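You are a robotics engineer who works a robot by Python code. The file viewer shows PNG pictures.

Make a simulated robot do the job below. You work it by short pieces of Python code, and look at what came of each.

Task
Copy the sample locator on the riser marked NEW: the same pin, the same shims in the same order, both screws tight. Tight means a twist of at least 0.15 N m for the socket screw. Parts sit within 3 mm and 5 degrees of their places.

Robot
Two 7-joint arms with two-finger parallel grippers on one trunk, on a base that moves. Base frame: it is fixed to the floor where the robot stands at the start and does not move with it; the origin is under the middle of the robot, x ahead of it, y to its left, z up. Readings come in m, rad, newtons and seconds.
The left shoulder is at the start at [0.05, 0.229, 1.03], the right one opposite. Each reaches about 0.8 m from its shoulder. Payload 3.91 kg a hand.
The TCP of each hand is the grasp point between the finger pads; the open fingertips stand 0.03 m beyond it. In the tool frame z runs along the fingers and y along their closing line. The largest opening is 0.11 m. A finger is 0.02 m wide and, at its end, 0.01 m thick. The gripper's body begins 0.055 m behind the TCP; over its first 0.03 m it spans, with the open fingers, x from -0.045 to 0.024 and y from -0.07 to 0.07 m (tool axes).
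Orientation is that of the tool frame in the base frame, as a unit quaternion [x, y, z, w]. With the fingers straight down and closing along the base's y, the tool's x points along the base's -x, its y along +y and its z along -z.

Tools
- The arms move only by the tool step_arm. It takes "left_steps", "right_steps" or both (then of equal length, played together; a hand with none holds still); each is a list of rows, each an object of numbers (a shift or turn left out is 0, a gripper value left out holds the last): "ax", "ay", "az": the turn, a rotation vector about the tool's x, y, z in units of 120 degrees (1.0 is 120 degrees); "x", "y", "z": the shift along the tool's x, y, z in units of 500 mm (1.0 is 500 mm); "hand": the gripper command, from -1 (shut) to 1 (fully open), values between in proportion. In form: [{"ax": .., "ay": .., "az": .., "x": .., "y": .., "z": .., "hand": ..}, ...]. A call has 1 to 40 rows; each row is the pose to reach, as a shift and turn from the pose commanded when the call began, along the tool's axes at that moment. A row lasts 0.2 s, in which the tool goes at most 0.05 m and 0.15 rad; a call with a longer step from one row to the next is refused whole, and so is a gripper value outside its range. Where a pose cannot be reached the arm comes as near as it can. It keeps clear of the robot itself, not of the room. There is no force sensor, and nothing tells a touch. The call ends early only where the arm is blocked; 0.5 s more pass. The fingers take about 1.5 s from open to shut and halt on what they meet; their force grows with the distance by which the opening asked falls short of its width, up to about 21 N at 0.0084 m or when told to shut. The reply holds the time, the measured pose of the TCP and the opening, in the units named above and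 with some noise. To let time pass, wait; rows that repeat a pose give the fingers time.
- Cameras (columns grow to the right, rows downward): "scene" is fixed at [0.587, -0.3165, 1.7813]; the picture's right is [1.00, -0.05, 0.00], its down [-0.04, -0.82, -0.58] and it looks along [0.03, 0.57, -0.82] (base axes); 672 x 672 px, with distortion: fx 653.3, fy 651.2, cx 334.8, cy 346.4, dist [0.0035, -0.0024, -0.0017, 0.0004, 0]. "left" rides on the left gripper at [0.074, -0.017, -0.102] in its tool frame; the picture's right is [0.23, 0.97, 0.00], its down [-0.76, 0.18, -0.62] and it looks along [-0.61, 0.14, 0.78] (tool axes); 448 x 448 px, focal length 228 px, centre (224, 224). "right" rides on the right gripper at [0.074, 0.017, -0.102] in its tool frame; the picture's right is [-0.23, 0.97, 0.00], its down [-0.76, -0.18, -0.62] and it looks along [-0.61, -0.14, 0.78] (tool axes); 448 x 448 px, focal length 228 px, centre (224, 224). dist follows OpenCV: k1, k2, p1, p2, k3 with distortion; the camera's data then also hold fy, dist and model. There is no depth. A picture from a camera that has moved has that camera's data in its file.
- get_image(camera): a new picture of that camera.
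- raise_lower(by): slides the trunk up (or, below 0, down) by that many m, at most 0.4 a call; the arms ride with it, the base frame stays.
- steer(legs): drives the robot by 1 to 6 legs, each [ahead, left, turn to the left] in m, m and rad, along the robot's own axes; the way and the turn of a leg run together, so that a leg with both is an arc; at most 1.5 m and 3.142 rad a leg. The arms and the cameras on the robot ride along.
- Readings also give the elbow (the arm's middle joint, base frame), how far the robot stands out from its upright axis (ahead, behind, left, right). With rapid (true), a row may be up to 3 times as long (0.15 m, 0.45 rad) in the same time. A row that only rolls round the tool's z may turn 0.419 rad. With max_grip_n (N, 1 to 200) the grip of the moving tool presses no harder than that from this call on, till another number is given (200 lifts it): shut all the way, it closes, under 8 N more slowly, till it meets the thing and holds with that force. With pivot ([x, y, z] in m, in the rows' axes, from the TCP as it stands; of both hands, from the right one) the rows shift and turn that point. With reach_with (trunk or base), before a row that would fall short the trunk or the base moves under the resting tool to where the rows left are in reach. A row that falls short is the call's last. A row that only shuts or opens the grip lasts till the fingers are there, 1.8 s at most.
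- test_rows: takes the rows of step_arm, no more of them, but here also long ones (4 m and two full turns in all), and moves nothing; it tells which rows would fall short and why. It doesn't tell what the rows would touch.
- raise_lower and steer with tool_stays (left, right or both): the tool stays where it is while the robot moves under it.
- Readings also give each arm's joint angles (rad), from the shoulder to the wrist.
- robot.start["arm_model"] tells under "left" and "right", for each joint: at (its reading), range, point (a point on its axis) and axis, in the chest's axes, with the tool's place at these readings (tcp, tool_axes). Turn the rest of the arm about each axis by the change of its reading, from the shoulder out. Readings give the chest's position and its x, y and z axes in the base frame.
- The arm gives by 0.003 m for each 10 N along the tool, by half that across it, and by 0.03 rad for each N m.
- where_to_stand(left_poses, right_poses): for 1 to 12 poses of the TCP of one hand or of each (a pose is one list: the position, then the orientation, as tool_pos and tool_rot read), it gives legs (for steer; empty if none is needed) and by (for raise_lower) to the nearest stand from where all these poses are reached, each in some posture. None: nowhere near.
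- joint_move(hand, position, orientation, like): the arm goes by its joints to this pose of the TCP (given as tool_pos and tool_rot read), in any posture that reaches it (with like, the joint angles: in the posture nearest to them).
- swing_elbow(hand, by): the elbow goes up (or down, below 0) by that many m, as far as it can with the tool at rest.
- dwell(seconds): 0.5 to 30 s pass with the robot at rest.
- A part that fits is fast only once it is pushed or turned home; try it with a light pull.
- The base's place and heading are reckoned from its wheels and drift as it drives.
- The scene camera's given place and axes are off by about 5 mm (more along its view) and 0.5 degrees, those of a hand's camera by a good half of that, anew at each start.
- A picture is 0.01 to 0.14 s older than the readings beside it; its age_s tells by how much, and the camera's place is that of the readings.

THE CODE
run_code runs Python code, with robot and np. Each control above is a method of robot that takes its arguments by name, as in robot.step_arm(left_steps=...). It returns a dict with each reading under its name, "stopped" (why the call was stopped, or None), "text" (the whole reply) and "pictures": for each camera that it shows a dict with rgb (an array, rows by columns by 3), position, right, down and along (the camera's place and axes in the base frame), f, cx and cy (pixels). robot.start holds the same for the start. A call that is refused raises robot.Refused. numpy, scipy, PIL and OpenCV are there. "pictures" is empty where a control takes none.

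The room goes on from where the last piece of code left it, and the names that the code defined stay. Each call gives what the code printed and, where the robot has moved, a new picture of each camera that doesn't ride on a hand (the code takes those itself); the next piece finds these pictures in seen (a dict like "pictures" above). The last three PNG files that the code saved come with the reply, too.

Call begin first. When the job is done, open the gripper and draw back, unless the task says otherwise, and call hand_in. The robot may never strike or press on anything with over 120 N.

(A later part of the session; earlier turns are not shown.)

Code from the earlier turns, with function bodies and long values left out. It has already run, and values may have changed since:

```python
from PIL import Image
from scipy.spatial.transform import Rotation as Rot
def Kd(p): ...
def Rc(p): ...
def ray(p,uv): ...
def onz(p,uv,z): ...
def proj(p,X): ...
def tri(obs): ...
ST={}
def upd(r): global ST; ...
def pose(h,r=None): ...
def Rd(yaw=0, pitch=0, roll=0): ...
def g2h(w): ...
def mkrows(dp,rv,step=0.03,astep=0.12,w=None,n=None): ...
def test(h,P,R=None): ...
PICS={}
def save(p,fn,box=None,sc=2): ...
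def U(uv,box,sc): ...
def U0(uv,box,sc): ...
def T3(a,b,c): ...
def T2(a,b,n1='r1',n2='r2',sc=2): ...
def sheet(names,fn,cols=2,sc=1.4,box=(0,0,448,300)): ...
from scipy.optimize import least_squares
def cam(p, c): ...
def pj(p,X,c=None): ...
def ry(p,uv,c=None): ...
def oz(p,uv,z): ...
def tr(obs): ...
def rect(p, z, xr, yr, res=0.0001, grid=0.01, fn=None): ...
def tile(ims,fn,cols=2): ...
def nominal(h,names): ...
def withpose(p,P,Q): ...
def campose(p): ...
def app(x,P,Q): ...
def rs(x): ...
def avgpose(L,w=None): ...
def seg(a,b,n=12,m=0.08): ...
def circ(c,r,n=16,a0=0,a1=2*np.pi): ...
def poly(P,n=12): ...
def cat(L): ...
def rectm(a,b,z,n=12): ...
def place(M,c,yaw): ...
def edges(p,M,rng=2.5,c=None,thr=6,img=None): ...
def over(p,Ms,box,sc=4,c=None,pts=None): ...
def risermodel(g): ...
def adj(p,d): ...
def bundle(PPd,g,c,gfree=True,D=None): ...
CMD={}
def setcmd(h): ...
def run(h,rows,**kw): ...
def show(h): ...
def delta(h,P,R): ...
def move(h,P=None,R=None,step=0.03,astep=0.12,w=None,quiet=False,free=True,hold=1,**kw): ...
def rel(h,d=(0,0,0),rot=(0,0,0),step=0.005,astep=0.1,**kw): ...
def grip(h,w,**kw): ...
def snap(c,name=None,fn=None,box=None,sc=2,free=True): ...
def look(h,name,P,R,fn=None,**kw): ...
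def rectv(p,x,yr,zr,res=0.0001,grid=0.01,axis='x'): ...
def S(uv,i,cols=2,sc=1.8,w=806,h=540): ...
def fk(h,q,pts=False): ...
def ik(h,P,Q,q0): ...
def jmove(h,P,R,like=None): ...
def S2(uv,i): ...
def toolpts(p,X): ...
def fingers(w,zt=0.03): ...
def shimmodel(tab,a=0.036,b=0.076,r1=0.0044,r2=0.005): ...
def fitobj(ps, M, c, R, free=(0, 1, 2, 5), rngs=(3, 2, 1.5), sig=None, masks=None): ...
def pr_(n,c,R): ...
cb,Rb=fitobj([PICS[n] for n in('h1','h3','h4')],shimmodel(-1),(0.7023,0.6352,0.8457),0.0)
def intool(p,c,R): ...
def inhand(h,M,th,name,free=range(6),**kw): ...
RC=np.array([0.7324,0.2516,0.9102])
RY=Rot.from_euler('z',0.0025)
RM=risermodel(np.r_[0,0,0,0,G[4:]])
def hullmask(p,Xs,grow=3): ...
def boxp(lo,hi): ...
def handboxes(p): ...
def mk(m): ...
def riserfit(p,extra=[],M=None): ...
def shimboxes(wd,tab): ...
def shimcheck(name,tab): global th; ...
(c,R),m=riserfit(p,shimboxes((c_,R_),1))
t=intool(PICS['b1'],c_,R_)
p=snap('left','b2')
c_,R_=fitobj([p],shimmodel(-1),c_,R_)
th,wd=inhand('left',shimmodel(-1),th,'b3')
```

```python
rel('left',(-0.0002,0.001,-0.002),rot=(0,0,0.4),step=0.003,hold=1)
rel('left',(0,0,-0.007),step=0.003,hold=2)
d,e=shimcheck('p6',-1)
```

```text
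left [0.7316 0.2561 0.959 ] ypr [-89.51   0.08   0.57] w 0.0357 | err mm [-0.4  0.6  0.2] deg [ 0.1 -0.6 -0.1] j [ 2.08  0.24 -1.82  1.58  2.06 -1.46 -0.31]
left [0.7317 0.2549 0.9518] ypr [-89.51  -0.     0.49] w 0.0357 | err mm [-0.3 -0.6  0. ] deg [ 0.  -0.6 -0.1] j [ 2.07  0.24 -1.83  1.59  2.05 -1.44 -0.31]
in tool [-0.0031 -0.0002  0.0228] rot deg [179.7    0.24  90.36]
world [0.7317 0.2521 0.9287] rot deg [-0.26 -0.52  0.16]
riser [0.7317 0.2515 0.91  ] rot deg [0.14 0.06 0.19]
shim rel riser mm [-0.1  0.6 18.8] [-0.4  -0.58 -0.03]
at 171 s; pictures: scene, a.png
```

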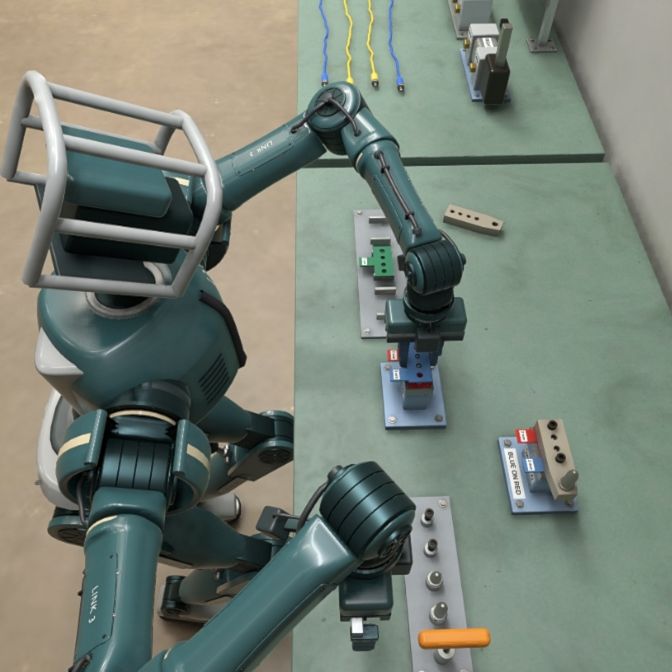

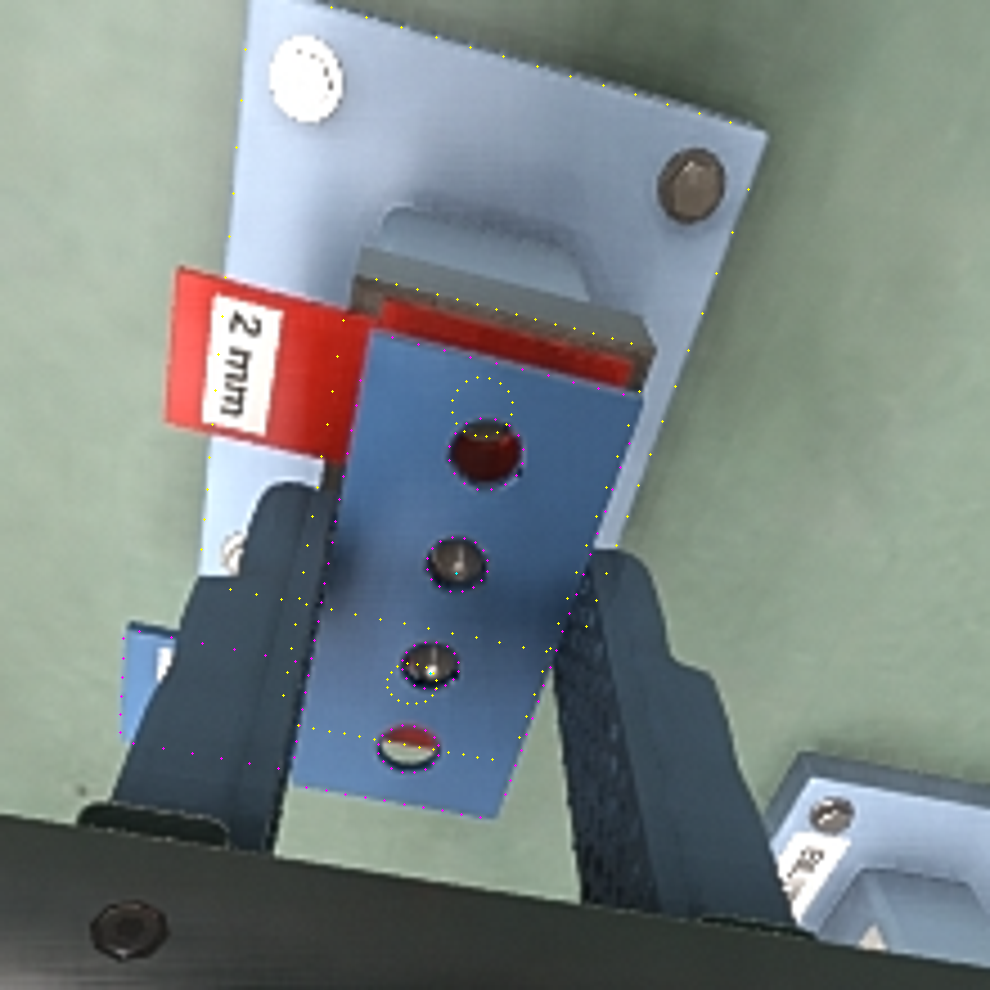

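```python
rel('left',(0,-0.0003,-0.0082),step=0.002,hold=2)
d,e=shimcheck('p7',-1)
assert d[2]<0.013
grip('left',0.048)
upd(robot.dwell(seconds=0.5))
rel('left',(0,0,0.025),step=0.01,hold=2)
p=snap('left','p8')
c_,R_=fitobj([p],shimmodel(-1),RC+[0,0,0.005],RY,free=range(6));pr_('blue',c_,R_)
(c,R),m=riserfit(p,shimboxes((c_,R_),1));pr_('riser',c,R)
Image.fromarray(over(p,[place(shimmodel(-1),c_,R_),place(RM,c,R)],(120,40,340,260),4.5)).save('b.png')
```

```text
left [0.7322 0.2549 0.9431] ypr [-89.51  -0.     0.49] w 0.0357 | err mm [ 0.2 -0.3 -0.5] deg [ 0.  -0.6 -0.1] j [ 2.07  0.24 -1.85  1.6   2.04 -1.42 -0.31]
in tool [-0.0013 -0.0002  0.0198] rot deg [-179.02    3.27   90.36]
world [0.7322 0.2536 0.9238] rot deg [ 1.   -3.59  0.17]
riser [0.7321 0.2517 0.9099] rot deg [0.14 0.01 0.19]
shim rel riser mm [ 0.   2.  13.9] [ 0.86 -3.59 -0.01]
Traceback (most recent call last):
  File "code41", line 4, in <module>
    assert d[2]<0.013
           ^^^^^^^^^^
AssertionError
at 173 s; pictures: scene, a.png
```

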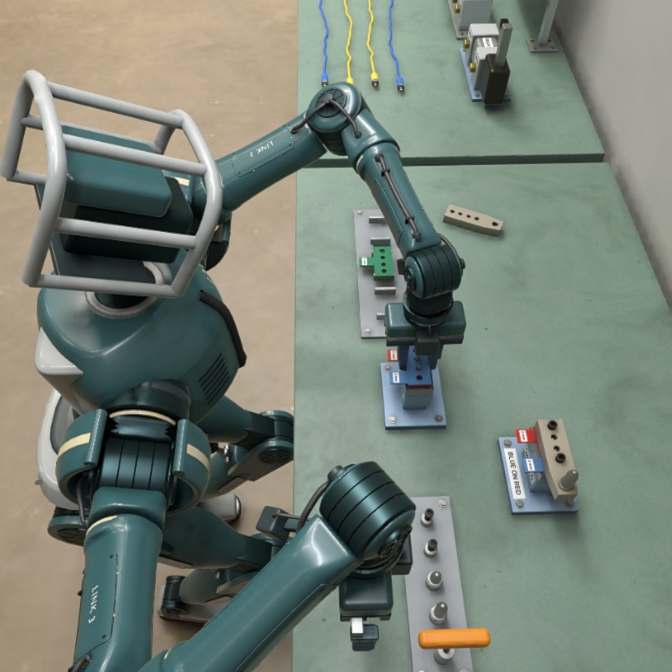

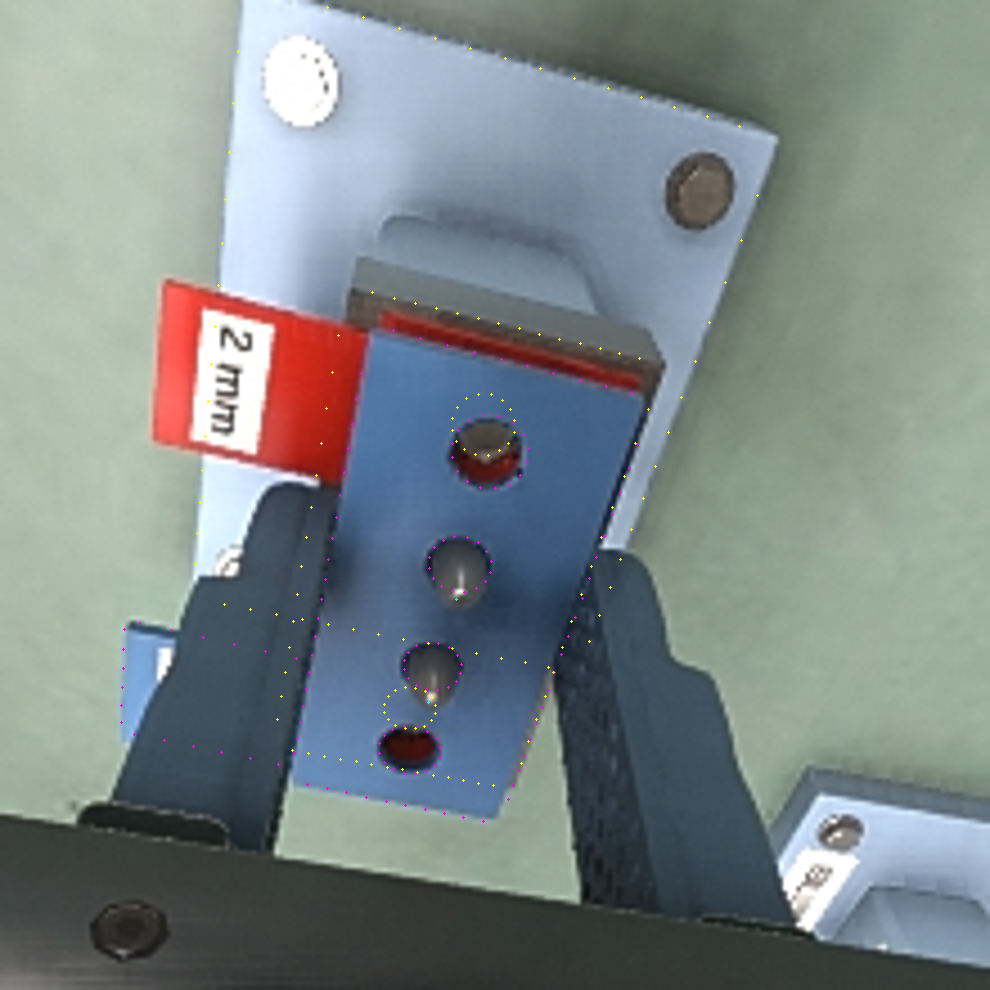

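```python
grip('left',0.048)
upd(robot.dwell(seconds=0.5))
rel('left',(0,0,0.025),step=0.01,hold=2)
p=snap('left','p8')
c_,R_=fitobj([p],shimmodel(-1),RC+[0,0,0.005],RY);pr_('blue',c_,R_)
(c,R),m=riserfit(p,shimboxes((c_,R_),1));pr_('riser',c,R)
Image.fromarray(over(p,[place(shimmodel(-1),c_,R_),place(RM,c,R)],(120,40,340,260),4.5)).save('a.png')
move('left',[RC[0],RC[1],0.99],step=0.015)
print(test('left',[0.86,0.69,0.95],Rd(-27,0)))
print(test('left',[0.89,0.665,0.86],Rd(-27,0)))
```

```text
left [0.7322 0.2549 0.9432] ypr [-89.51  -0.     0.49] w 0.0479 | err mm [ 0.2 -0.3 -0.4] deg [ 0.  -0.6 -0.1] j [ 2.07  0.24 -1.85  1.6   2.04 -1.42 -0.31]
left [0.7312 0.2567 0.9677] ypr [-89.51  -0.     0.49] w 0.0479 | err mm [-0.8  1.5 -0.9] deg [ 0.  -0.6 -0.1] j [ 2.09  0.24 -1.82  1.57  2.07 -1.47 -0.32]
blue [0.7316 0.2522 0.9147] rot deg [0.   0.   0.47]
riser [0.7317 0.2522 0.9096] rot deg [0.01 0.09 0.22]
left [0.7312 0.2521 0.9915] ypr [-89.51   0.16   0.49] w 0.0479 | err mm [-1.2  0.5  1.5] deg [ 0.2 -0.6 -0.1] j [ 2.13  0.22 -1.8   1.52  2.11 -1.51 -0.35]
every row is in reach
every row is in reach
at 176 s; pictures: scene, a.png
```

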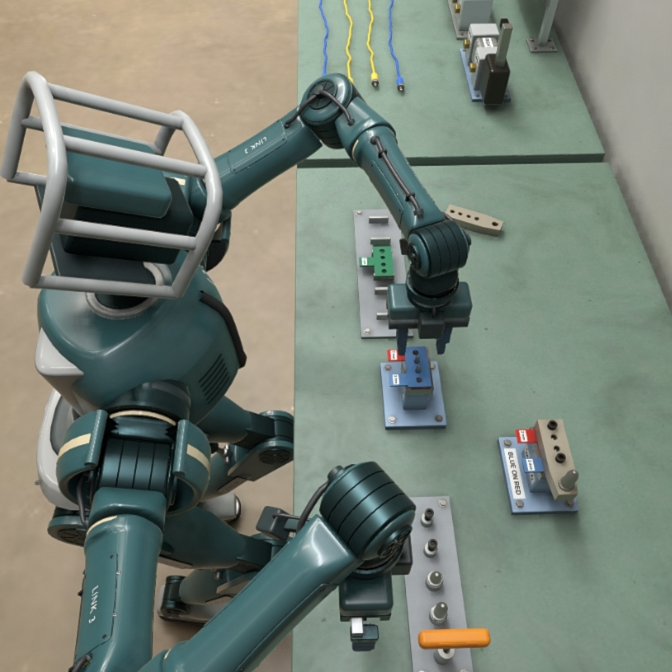

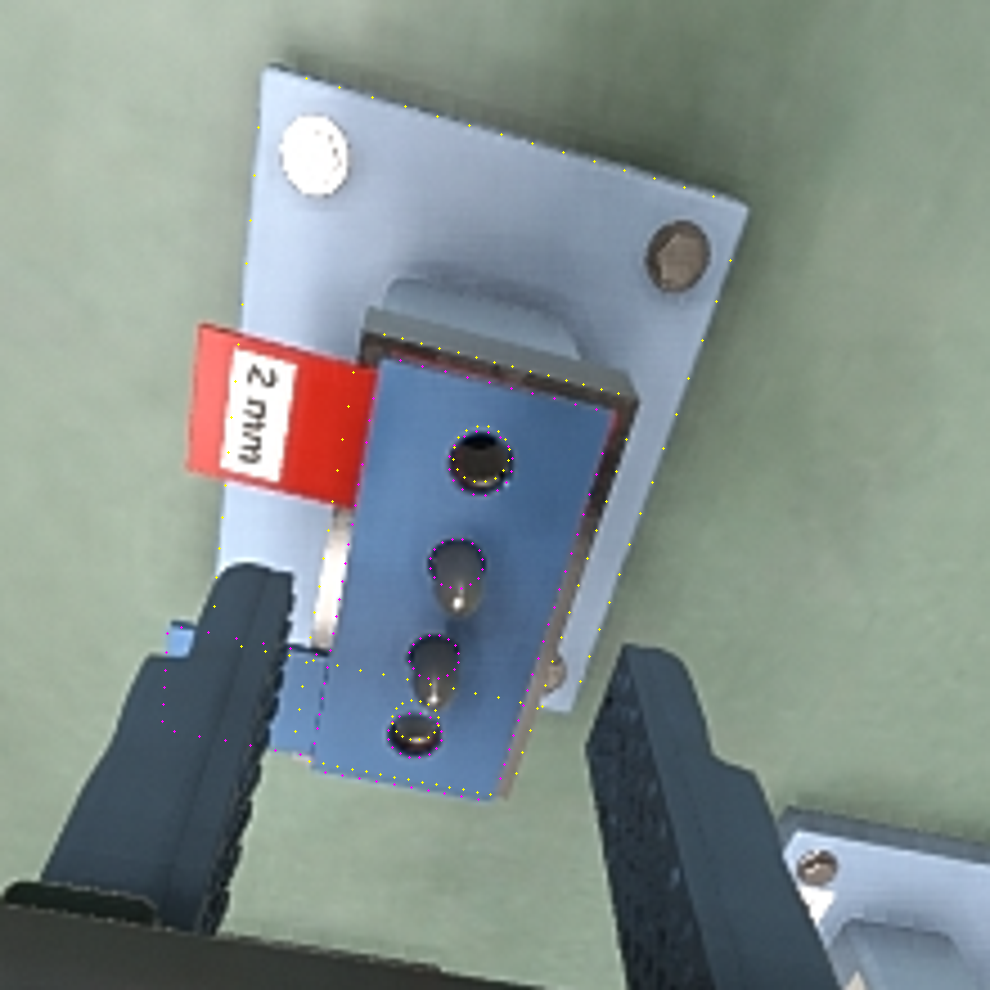

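```python
move('left',[0.80,0.55,0.99],Rd(-40,0),w=0.07)
look('left','k1',[0.87,0.67,0.93],Rd(-27,0))
look('left','k2',[0.86,0.65,0.91],Rd(10,20))
look('left','k3',[0.885,0.66,0.92],Rd(-70,0))
sheet(['k1','k2','k3'],'a.png',2,1.9)
tile([rect(PICS[n],0.843,(0.83,0.98),(0.59,0.72),0.0002) for n in('k1','k2','k3')],'b.png')
```

```text
left [0.799  0.5497 0.9899] ypr [-39.88  -0.11   0.04] w 0.0698 | err mm [-1.  -0.3 -0.1] deg [-0.  -0.1  0.1] j [ 2.21  0.82 -2.05  1.47  1.99 -1.62 -0.14]
left [0.8715 0.6702 0.9297] ypr [-26.82  -0.31   0.19] w 0.0698 | err mm [ 1.5  0.2 -0.3] deg [ 0.  -0.4  0.2] j [ 1.98  0.76 -2.08  0.93  1.94 -1.56 -0.38]
left [0.8604 0.6498 0.9091] ypr [ 10.   -20.12   0.09] w 0.0698 | err mm [ 0.4 -0.2 -0.9] deg [ 0.1 -0.1  0. ] j [ 2.08  1.   -2.12  1.47  1.65 -1.19  0.6 ]
left [0.8852 0.661  0.9208] ypr [-70.05  -0.25   0.04] w 0.0698 | err mm [0.2 1.  0.8] deg [-0.2 -0.1 -0. ] j [ 1.91  0.7  -2.01  0.84  1.91 -1.58 -1.14]
at 186 s; pictures: scene, a.png, b.png
```

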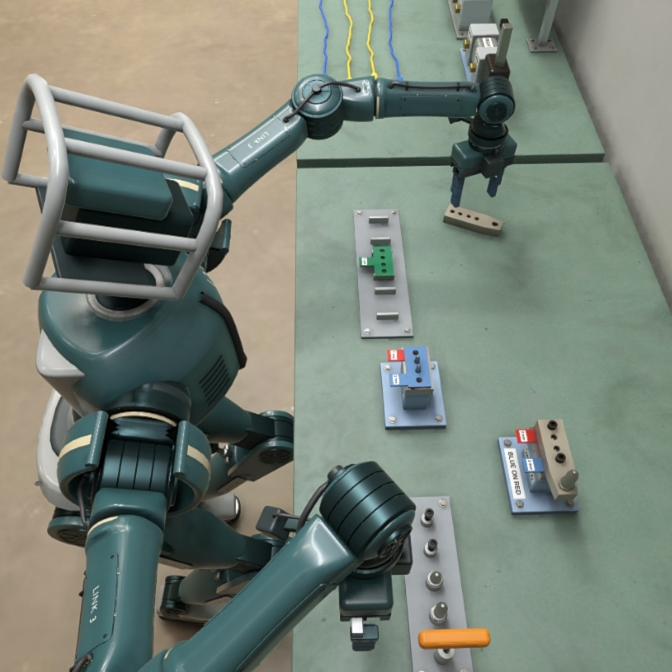

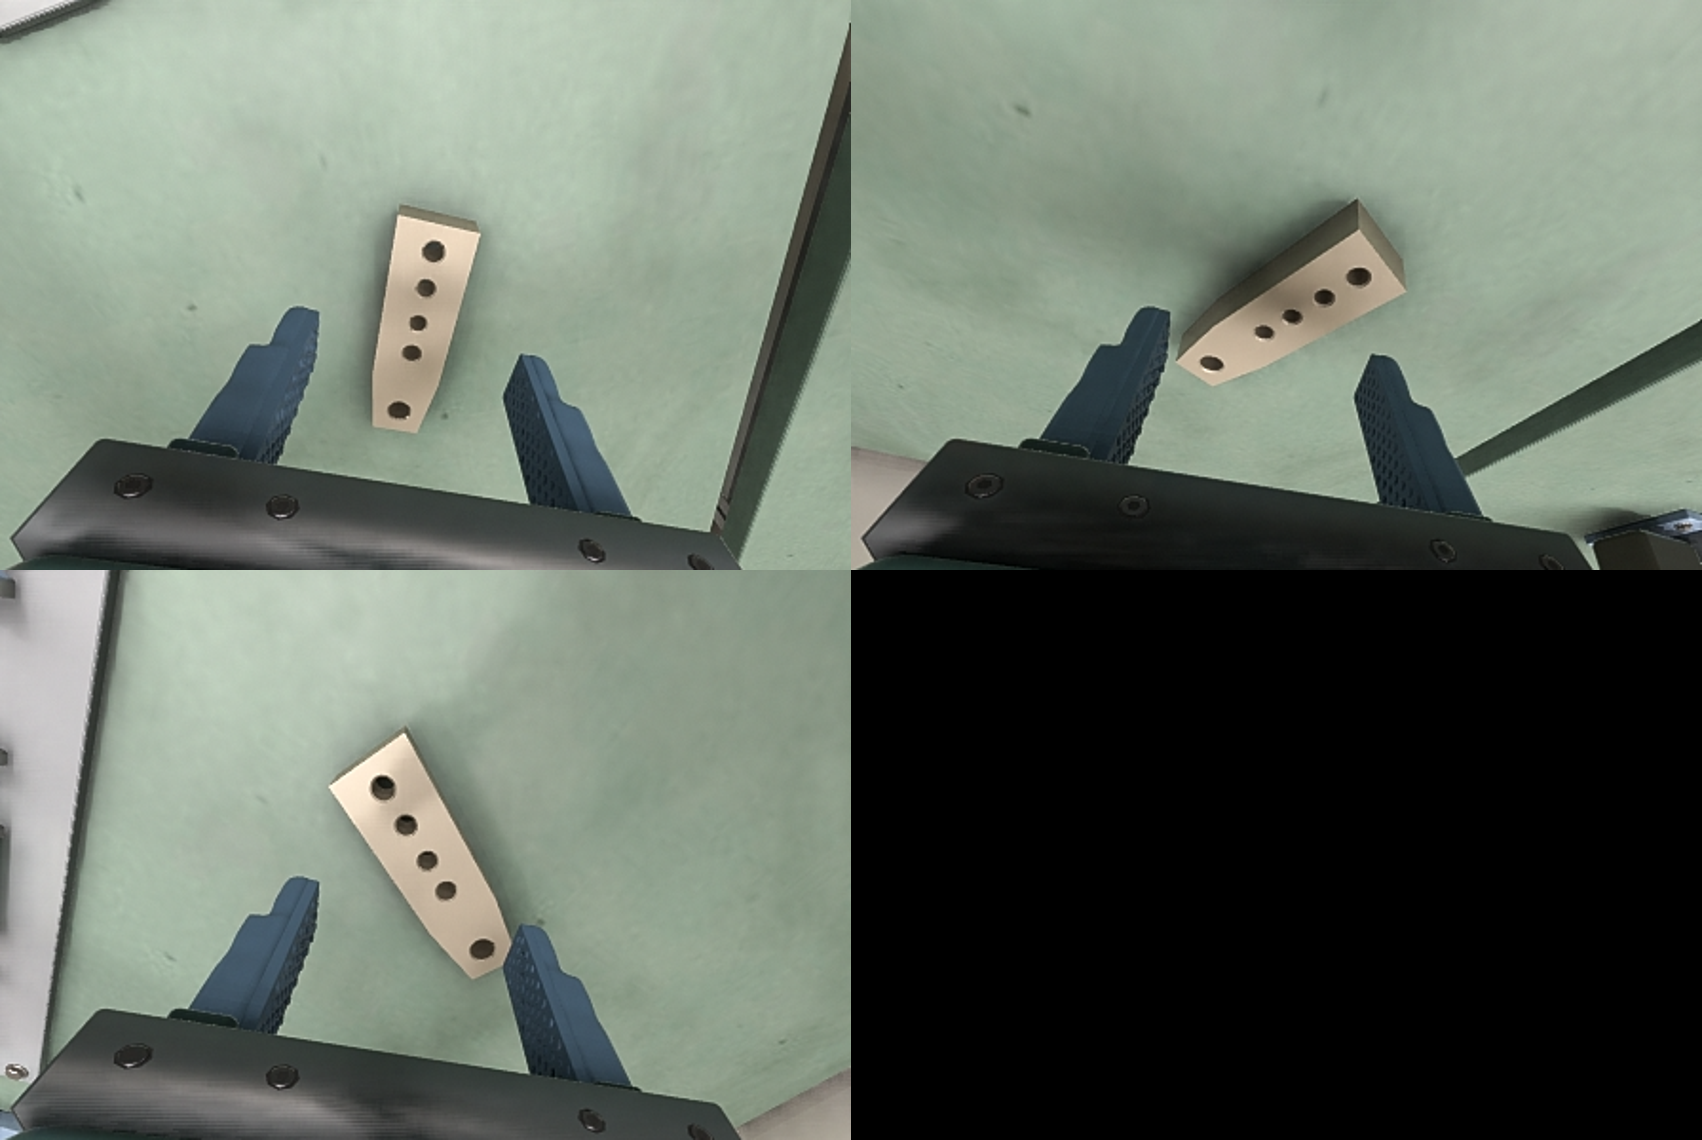

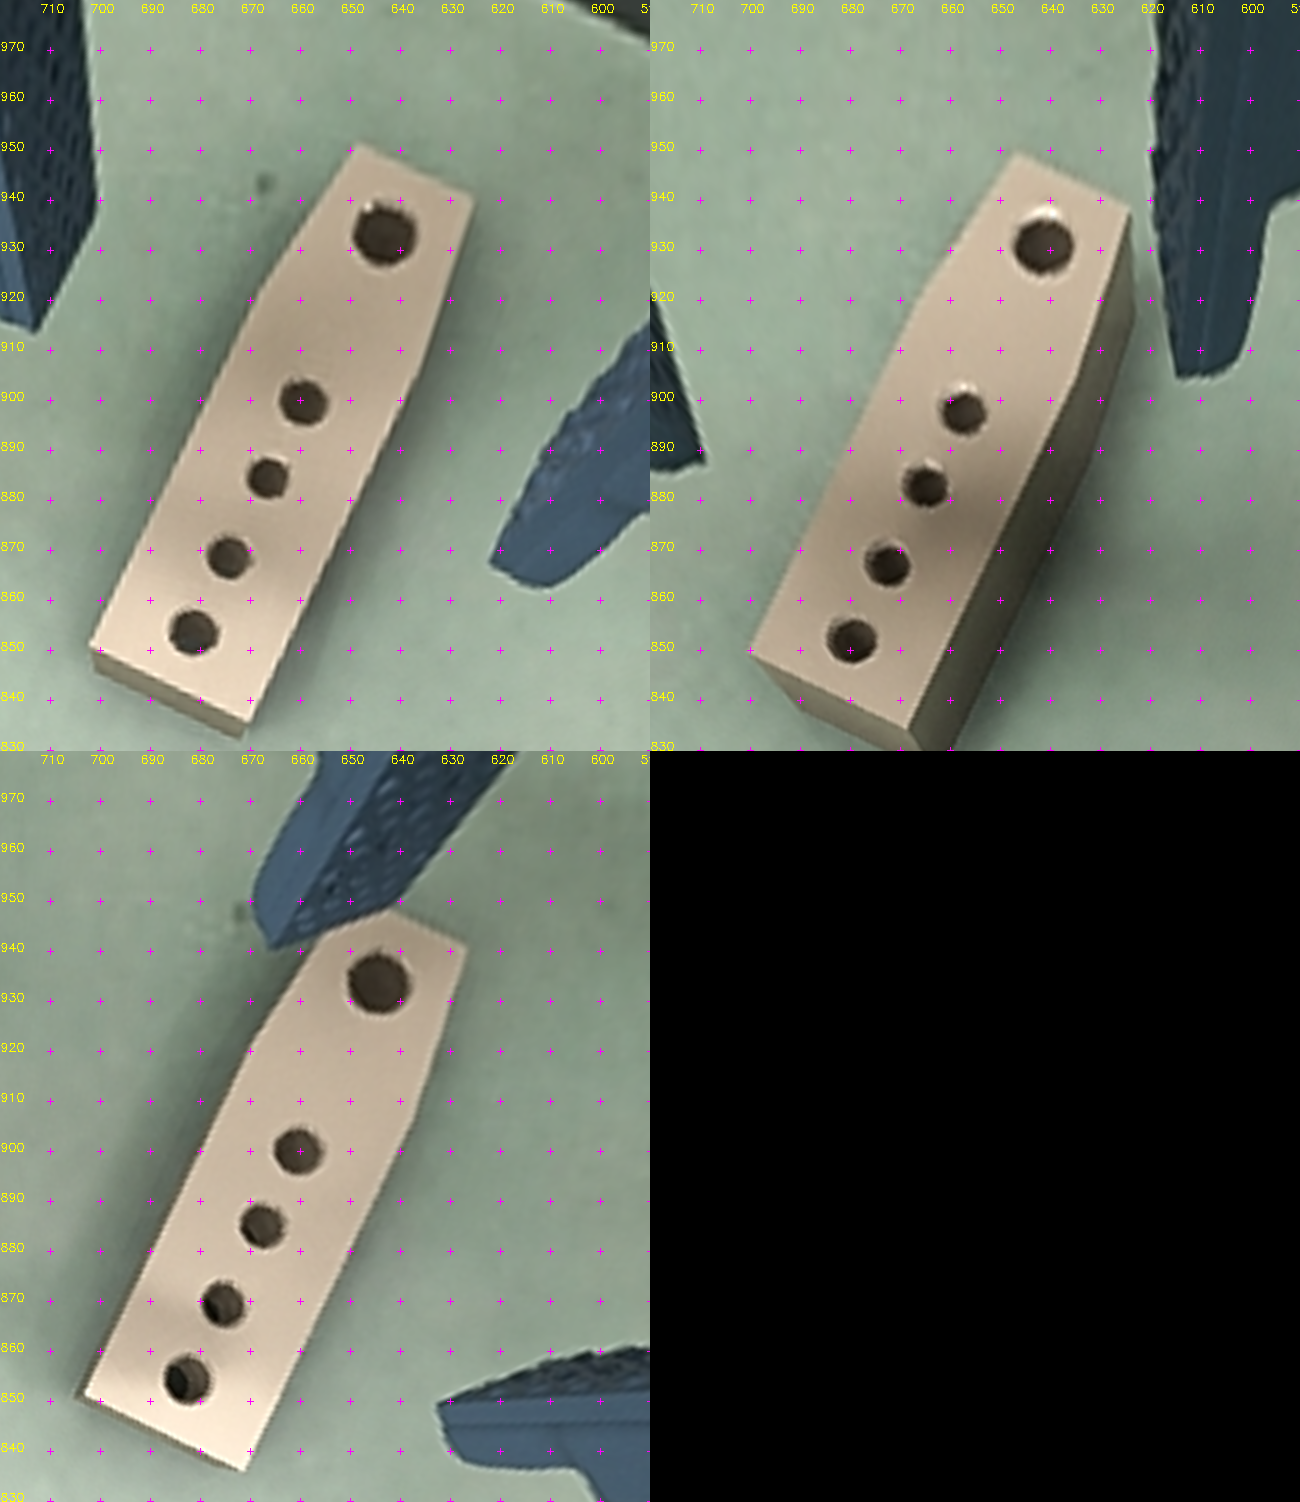

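```python
def blockmodel(s=(0.018,0.038,-0.042,-0.078,0.013,-0.064,0.0047,0.0052,0.0068)):
    w,yb,yt,yn,wn,yp,r1,r2,r3=s
    P=[(w,yb,0),(-w,yb,0),(-w,yt,0),(-wn,yn,0),(wn,yn,0),(w,yt,0)];ns=[10,22,10,8,10,22]
    return cat([seg(P[i],P[(i+1)%6],ns[i]) for i in range(6)]+[circ((0,k*0.009,0),r1,10) for k in (1,-1)]+[circ((0,k*0.026,0),r2,10) for k in (1,-1)]+[circ((0,yp,0),r3,12)])
def handmask(p,e):
    if 'hm' not in p: p['hm']=hullmask(p,handboxes(p),2)
    return mk(p['hm'])(p,e)
ps=[PICS[n] for n in('k1','k2','k3')]
ck,Rk=fitobj(ps,blockmodel(),(0.877,0.671,0.840),np.radians(64.5),masks=handmask);pr_('blk',ck,Rk)
sh=np.array((0.018,0.038,-0.042,-0.078,0.013,-0.064,0.0047,0.0052,0.0068))
poses=[fitobj([p],blockmodel(),ck,Rk,free=(0,1,5),masks=handmask) for p in ps]
for it in range(2):
    E=[edges(p,place(blockmodel(sh),*w),1.5) for p,w in zip(ps,poses)]
    def f(x):
        o=[]
        for k,(p,w,(e,nn,ww)) in enumerate(zip(ps,poses,E)):
            d=x[9+4*k:13+4*k];X=place(blockmodel(x[:9]),w[0]+d[:3],Rot.from_euler('z',d[3])*w[1])[0]
            r=((pj(p,X)-e)*nn).sum(1)/0.3;o+=[ww*handmask(p,e)*np.sign(r)*np.sqrt(np.log1p(r*r)),d[2:3]/0.0005]
        return np.concatenate(o)
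    s=least_squares(f,np.r_[sh,np.zeros(12)],x_scale=1e-3);sh=s.x[:9];print(sh,s.x[9:])
BM=blockmodel(sh)
ck,Rk=fitobj(ps,BM,ck,Rk,masks=handmask);pr_('blk',ck,Rk)
tile([over(p,[place(BM,ck,Rk)],(150,80,310,240),4) for p in ps],'a.png')
```

```text
blk [0.8781 0.6698 0.8395] rot deg [ 0.    0.   64.26]
[ 0.0181  0.0375 -0.0428 -0.0787  0.0132 -0.0639  0.0042  0.0047  0.0061] [-0.0004  0.0002 -0.0002 -0.0004 -0.0004  0.0002 -0.     -0.     -0.0004  0.0002 -0.0001  0.0001]
[ 0.0181  0.0375 -0.0428 -0.0787  0.0132 -0.0639  0.0042  0.0047  0.0061] [-0.0004  0.0002 -0.0002 -0.0003 -0.0005  0.0002 -0.      0.0001 -0.0004  0.0002 -0.0001  0.0002]
blk [0.8777 0.6701 0.8394] rot deg [ 0.    0.   64.23]
at 186 s; pictures: a.png
```

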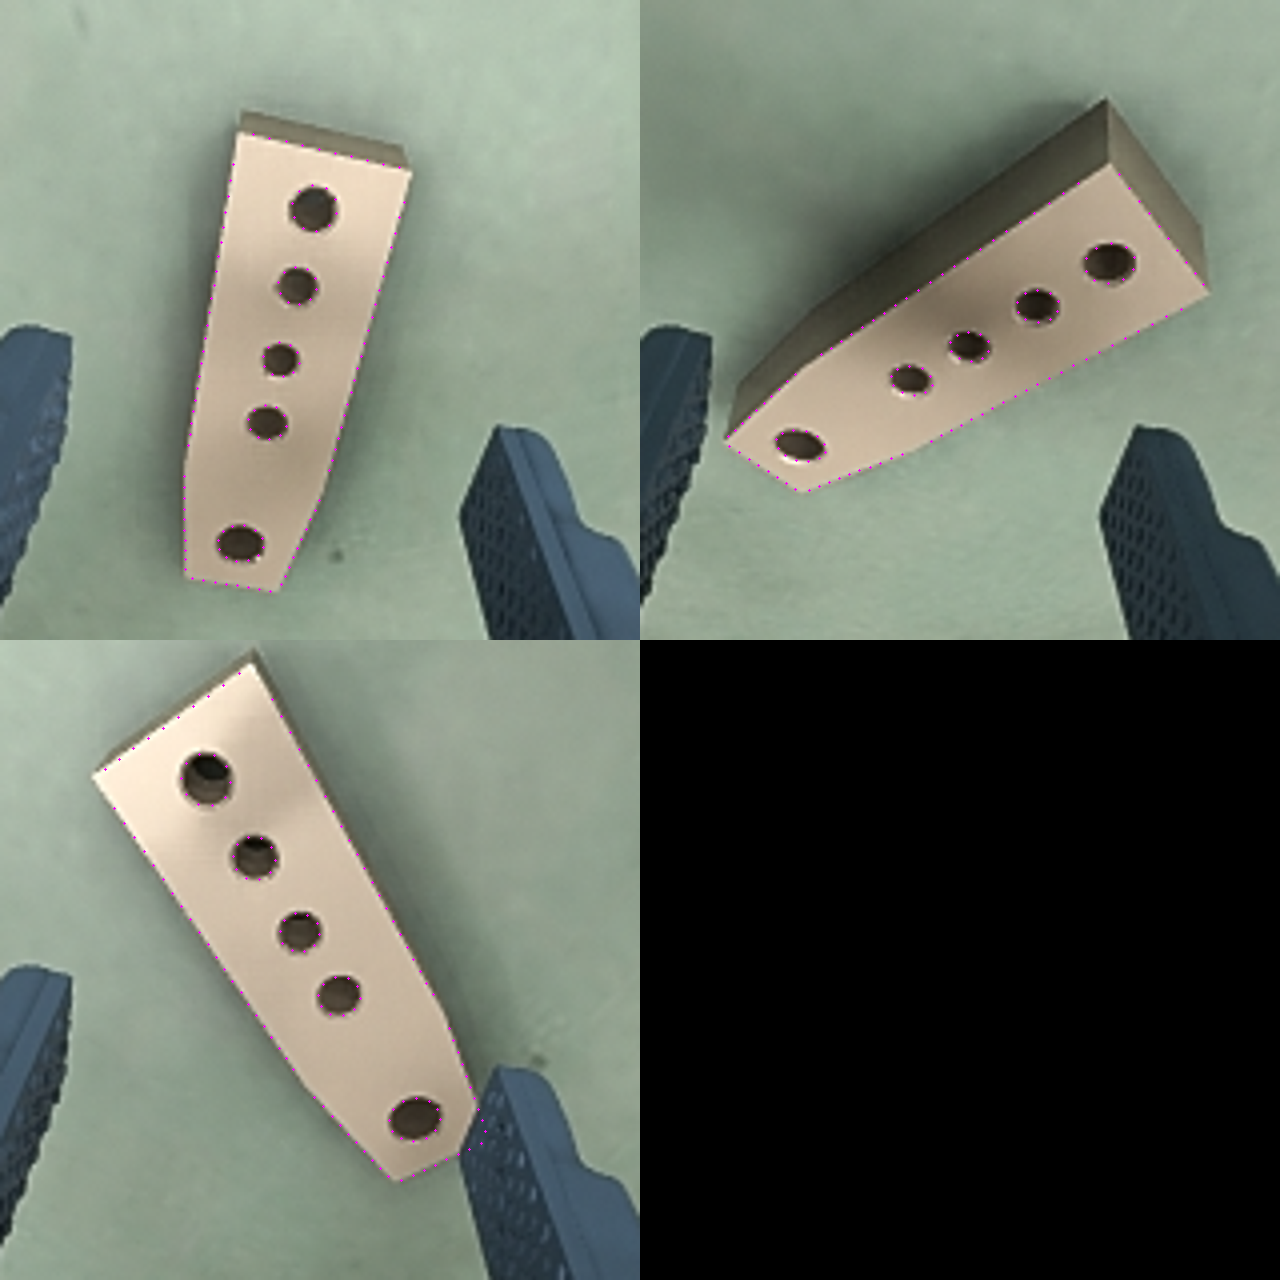

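```python
gp=ck+Rk.apply([0,-0.018,0]);yk=np.degrees(Rk.as_rotvec()[2])-90
move('left',[gp[0],gp[1],0.90],Rd(yk,0),w=0.055)
look('left','k4',[gp[0],gp[1],0.875],Rd(yk,0),step=0.01)
c_,R_=fitobj([PICS['k4']],BM,ck,Rk,masks=handmask);t=intool(PICS['k4'],c_,R_);pr_('tool',*t)
Q=CMD['left'][1];d=Q.apply(t[0]-[0.018,0,0.0155]);d[2]=-0.0205;print(d)
rel('left',d,hold=2)
p=snap('left','k5');c_,R_=fitobj([p],BM,ck,Rk,masks=handmask);th=intool(p,c_,R_);pr_('tool',*th)
Image.fromarray(over(p,[place(BM,c_,R_)],(120,60,340,280),4.5)).save('a.png')
```

```text
left [0.8938 0.6615 0.899 ] ypr [-25.77  -0.14  -0.09] w 0.0551 | err mm [-0.1 -0.7 -1. ] deg [-0.1 -0.1  0. ] j [ 1.87  0.67 -2.05  0.79  1.94 -1.54 -0.4 ]
left [0.8928 0.6621 0.8765] ypr [-25.77  -0.14  -0.09] w 0.0551 | err mm [-1.1 -0.1  1.5] deg [-0.1 -0.1  0. ] j [ 1.83  0.69 -2.04  0.81  1.93 -1.49 -0.39]
tool [0.0173 0.0001 0.0368] rot deg [-179.92    0.05   89.85]
[ 0.0007 -0.0003 -0.0205]
left [0.895  0.6619 0.855 ] ypr [-25.77  -0.14  -0.09] w 0.0551 | err mm [ 0.6 -0.   0.1] deg [-0.1 -0.1  0. ] j [ 1.8   0.68 -2.07  0.81  1.95 -1.44 -0.39]
tool [0.0184 0.0003 0.0158] rot deg [-179.89    0.03   89.9 ]
at 190 s; pictures: scene, a.png
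```

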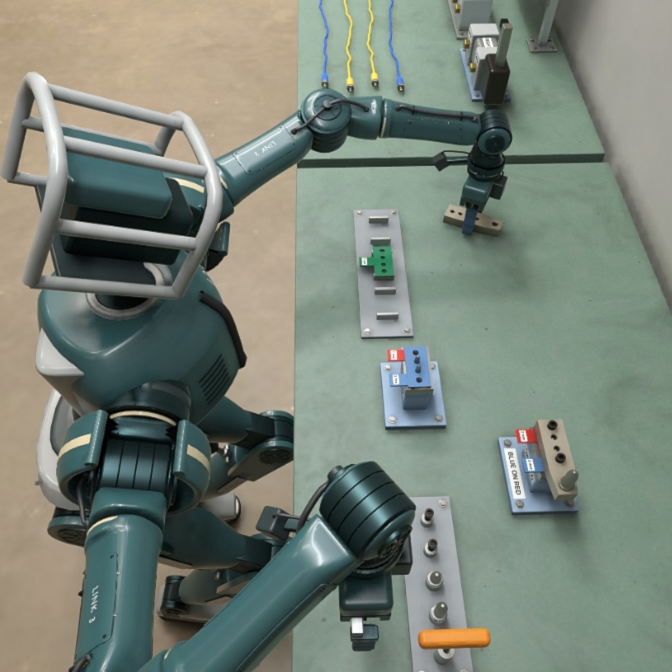

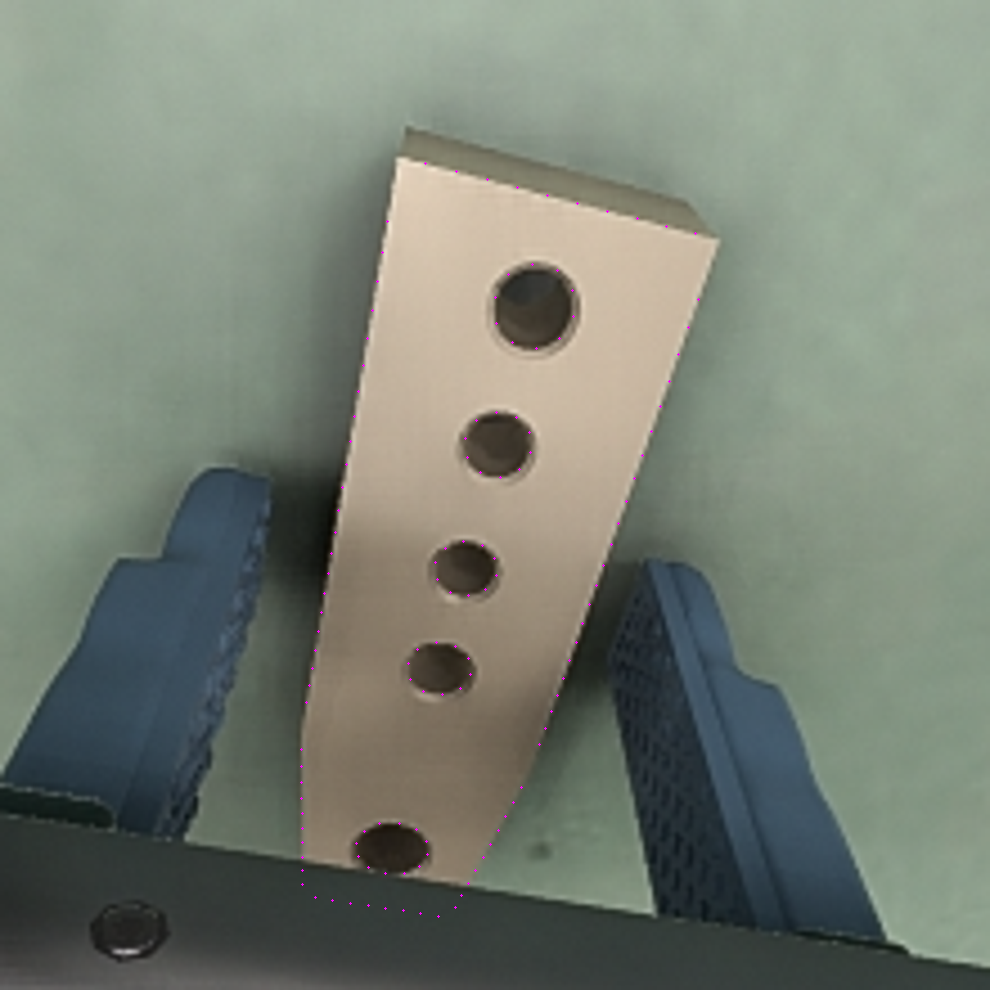

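```python
grip('left',0,max_grip_n=200)
th0,wd=inhand('left',BM,th,'k6',free=(0,1,2,5),masks=handmask)
rel('left',(0,0,0.02),hold=2)
th,wd=inhand('left',BM,th0,'k7',masks=handmask)
t_,_=inhand('left',BM,th0,'k7',free=(0,1,2,5),masks=handmask)
tile([over(PICS[n],[place(BM,*(lambda P,Q:(P+Q.apply(th0[0]),Q*th0[1]))(*campose(PICS[n])))],(140,70,320,270),4) for n in('k6','k7')],'a.png')
```

```text
left [0.8951 0.662  0.855 ] ypr [-25.77  -0.14  -0.09] w 0.0362 | err mm [0.7 0.1 0.1] deg [-0.1 -0.1  0. ] j [ 1.8   0.68 -2.07  0.81  1.95 -1.44 -0.39]
in tool [ 0.0185 -0.0001  0.0157] rot deg [-179.89    0.03   89.88]
world [0.8777 0.6699 0.8397] rot deg [-0.   -0.   64.36]
left [0.8953 0.6624 0.8747] ypr [-25.77  -0.14  -0.09] w 0.0359 | err mm [ 0.9  0.5 -0.2] deg [-0.1 -0.1  0. ] j [ 1.83  0.68 -2.06  0.8   1.94 -1.48 -0.4 ]
in tool [ 0.0185 -0.0001  0.0156] rot deg [-179.62    0.09   89.86]
world [0.8776 0.67   0.859 ] rot deg [ 0.28 -0.06 64.38]
in tool [ 0.0185 -0.0001  0.0157] rot deg [-179.89    0.03   89.91]
world [0.8777 0.67   0.8589] rot deg [ 0.01 -0.01 64.33]
at 193 s; pictures: scene, a.png
```

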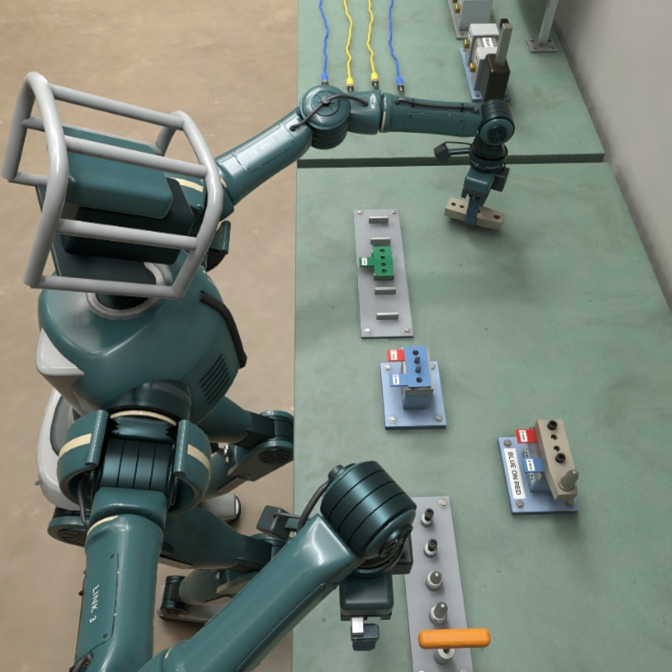

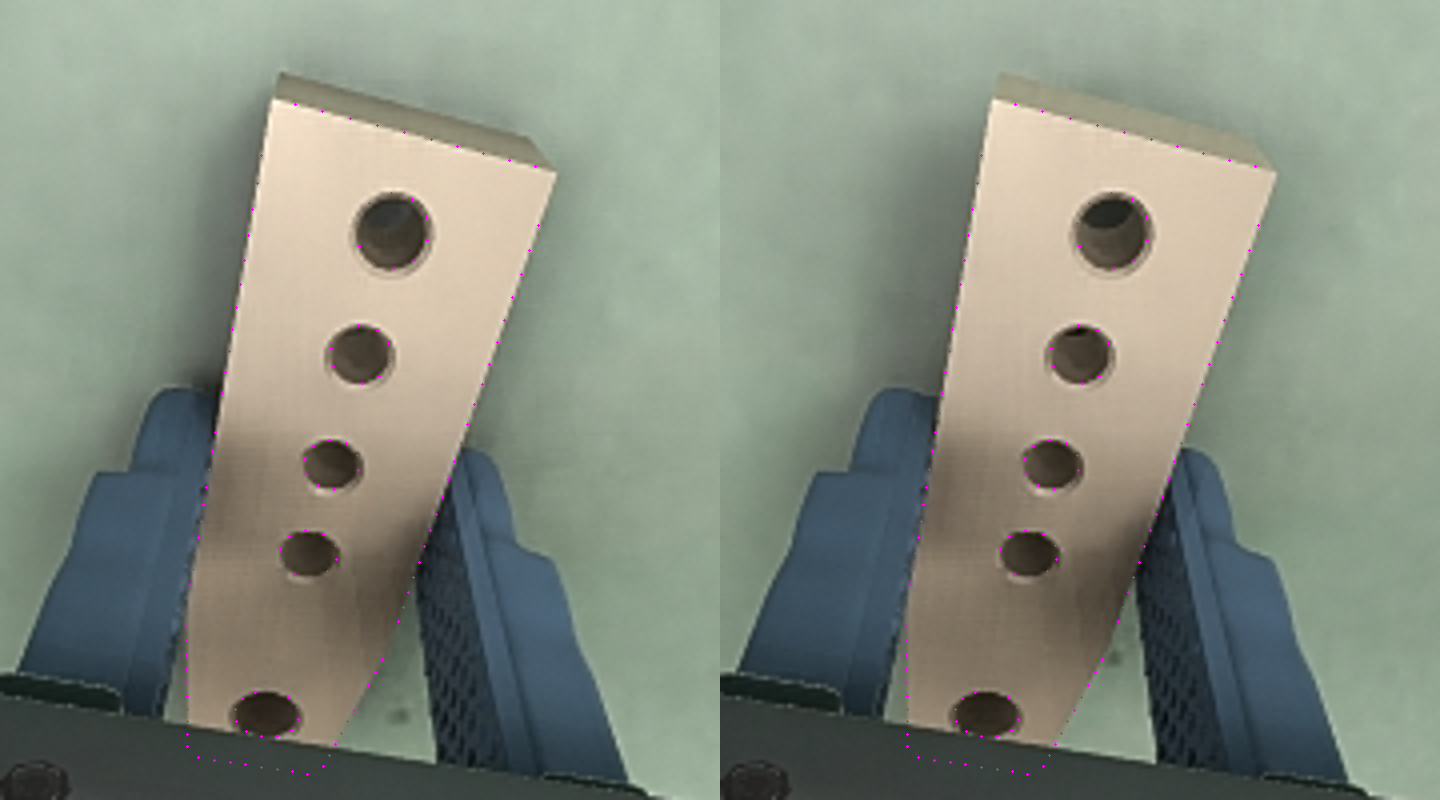

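```python
def blockbox(wd): return [wd[1].apply(boxp((-.018,-.079,-.02),(.018,.038,0)))+wd[0]]
RM2=cat([RM,place(shimmodel(1),np.array([0.0002,-0.0002,0.002]),np.radians(-1.0))])
def blockcheck(name):
    global th
    th,wd=inhand('left',BM,th,name,masks=handmask,sig=[.001]*3+[.01]*3);p=PICS[name]
    tab=[RC+b for b in (boxp((-.046,.013,.002),(0,.035,.002)),boxp((-.046,-.035,.005),(0,-.013,.005)),boxp((-.018,-.038,.005),(.018,.038,.005)))]
    (c,R),m=riserfit(p,blockbox(wd)+tab);pr_('riser',c,R)
    d=R.inv().apply(wd[0]+wd[1].apply([0,0,-.02])-c);e=(R.inv()*wd[1]).as_euler('xyz',degrees=True);print('block bottom rel riser mm',np.round(d*1000,1),np.round(e,2))
    Image.fromarray(over(p,[place(BM,*wd),place(RM,c,R)],(120,30,340,270),4.2)).save('a.png')
    return d,e
move('left',[0.87,0.63,0.99],step=0.015)
move('left',[RC[0]-0.0003,RC[1]-0.0185,1.0],Rd(-89.9,0),step=0.02,astep=0.06)
move('left',[RC[0]-0.0003,RC[1]-0.0185,0.972],step=0.01,hold=3)
d,e=blockcheck('q1')
```

```text
left [0.8708 0.6295 0.9888] ypr [-25.77  -0.14  -0.09] w 0.0359 | err mm [ 0.8 -0.5 -1.2] deg [-0.1 -0.1  0. ] j [ 2.06  0.69 -2.04  0.93  1.96 -1.68 -0.28]
left [0.7317 0.2338 0.9988] ypr [-90.16  -0.    -0.16] w 0.0359 | err mm [-0.4  0.7 -1.2] deg [-0.   0.2 -0.3] j [ 2.1   0.16 -1.74  1.45  2.09 -1.57 -0.34]
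left [0.7313 0.2334 0.9707] ypr [-90.16  -0.    -0.16] w 0.0359 | err mm [-0.8  0.3 -1.3] deg [-0.   0.1 -0.2] j [ 2.06  0.17 -1.77  1.5   2.06 -1.51 -0.31]
in tool [ 0.0185 -0.0001  0.0157] rot deg [-179.68    0.29   89.86]
world [0.7312 0.2508 0.9554] rot deg [ 0.39 -0.18  0.09]
riser [0.7321 0.2516 0.9101] rot deg [0.05 0.   0.13]
block bottom rel riser mm [-0.8 -0.6 25.3] [ 0.34 -0.18 -0.04]
at 201 s; pictures: scene, a.png
```

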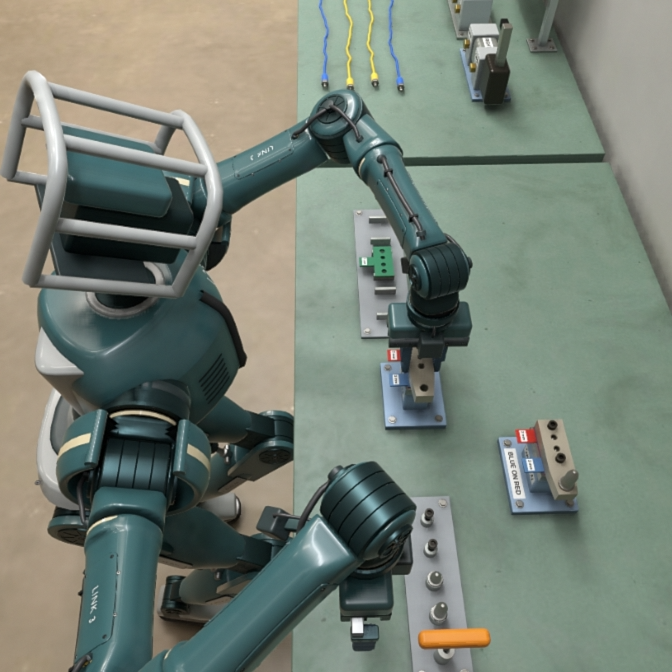

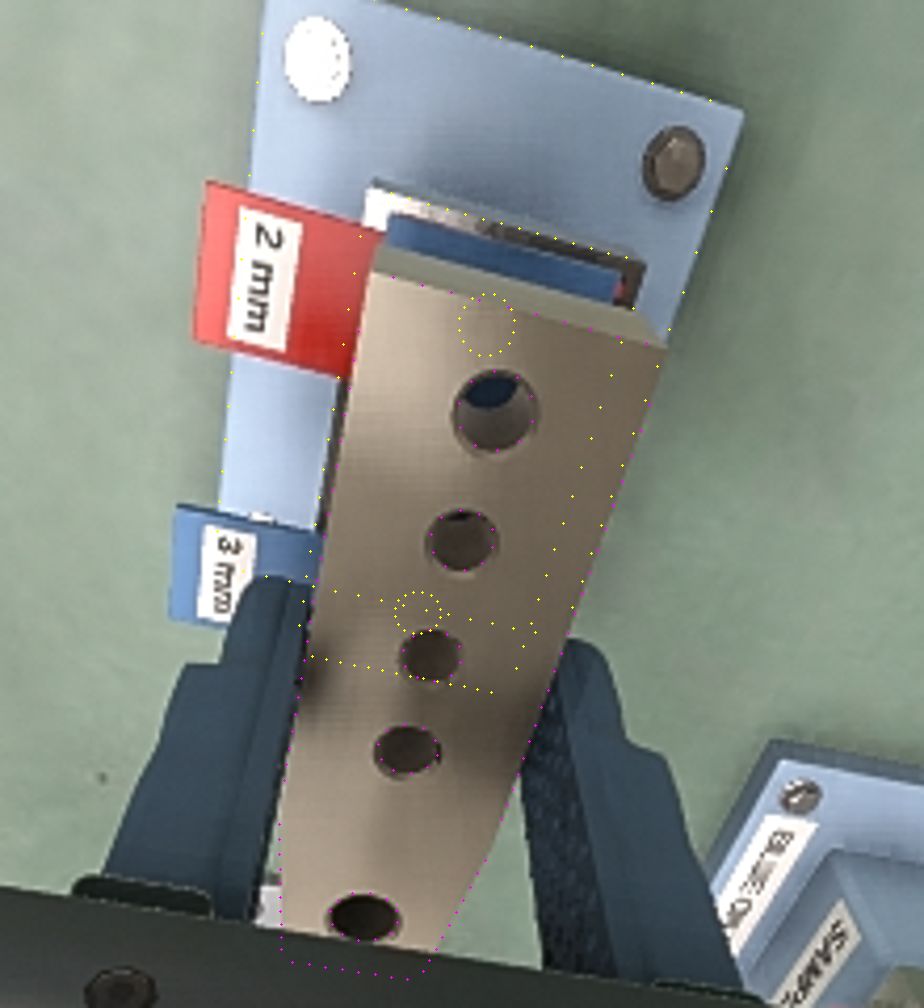

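```python
rel('left',(0.0005,0.0009,-0.003),step=0.003,hold=1)
rel('left',(0,0,-0.005),step=0.002,hold=2)
d,e=blockcheck('q2')
```

```text
left [0.7327 0.234  0.9687] ypr [-90.16   0.08  -0.08] w 0.0359 | err mm [ 0.3 -0.1  0. ] deg [ 0.1  0.  -0.1] j [ 2.06  0.18 -1.78  1.5   2.06 -1.51 -0.31]
left [0.7325 0.2331 0.9642] ypr [-90.16  -0.08  -0.08] w 0.0359 | err mm [ 0.1 -1.   0.5] deg [-0.1  0.  -0.1] j [ 2.05  0.18 -1.78  1.51  2.05 -1.5  -0.31]
in tool [ 0.0184 -0.0001  0.0158] rot deg [-179.73    0.42   89.87]
world [0.732  0.2515 0.948 ] rot deg [ 0.32 -0.38  0.07]
riser [0.7321 0.2515 0.9102] rot deg [0.03 0.04 0.07]
block bottom rel riser mm [-0.   0.2 17.9] [ 0.29 -0.42  0.01]
at 203 s; pictures: scene, a.png
```

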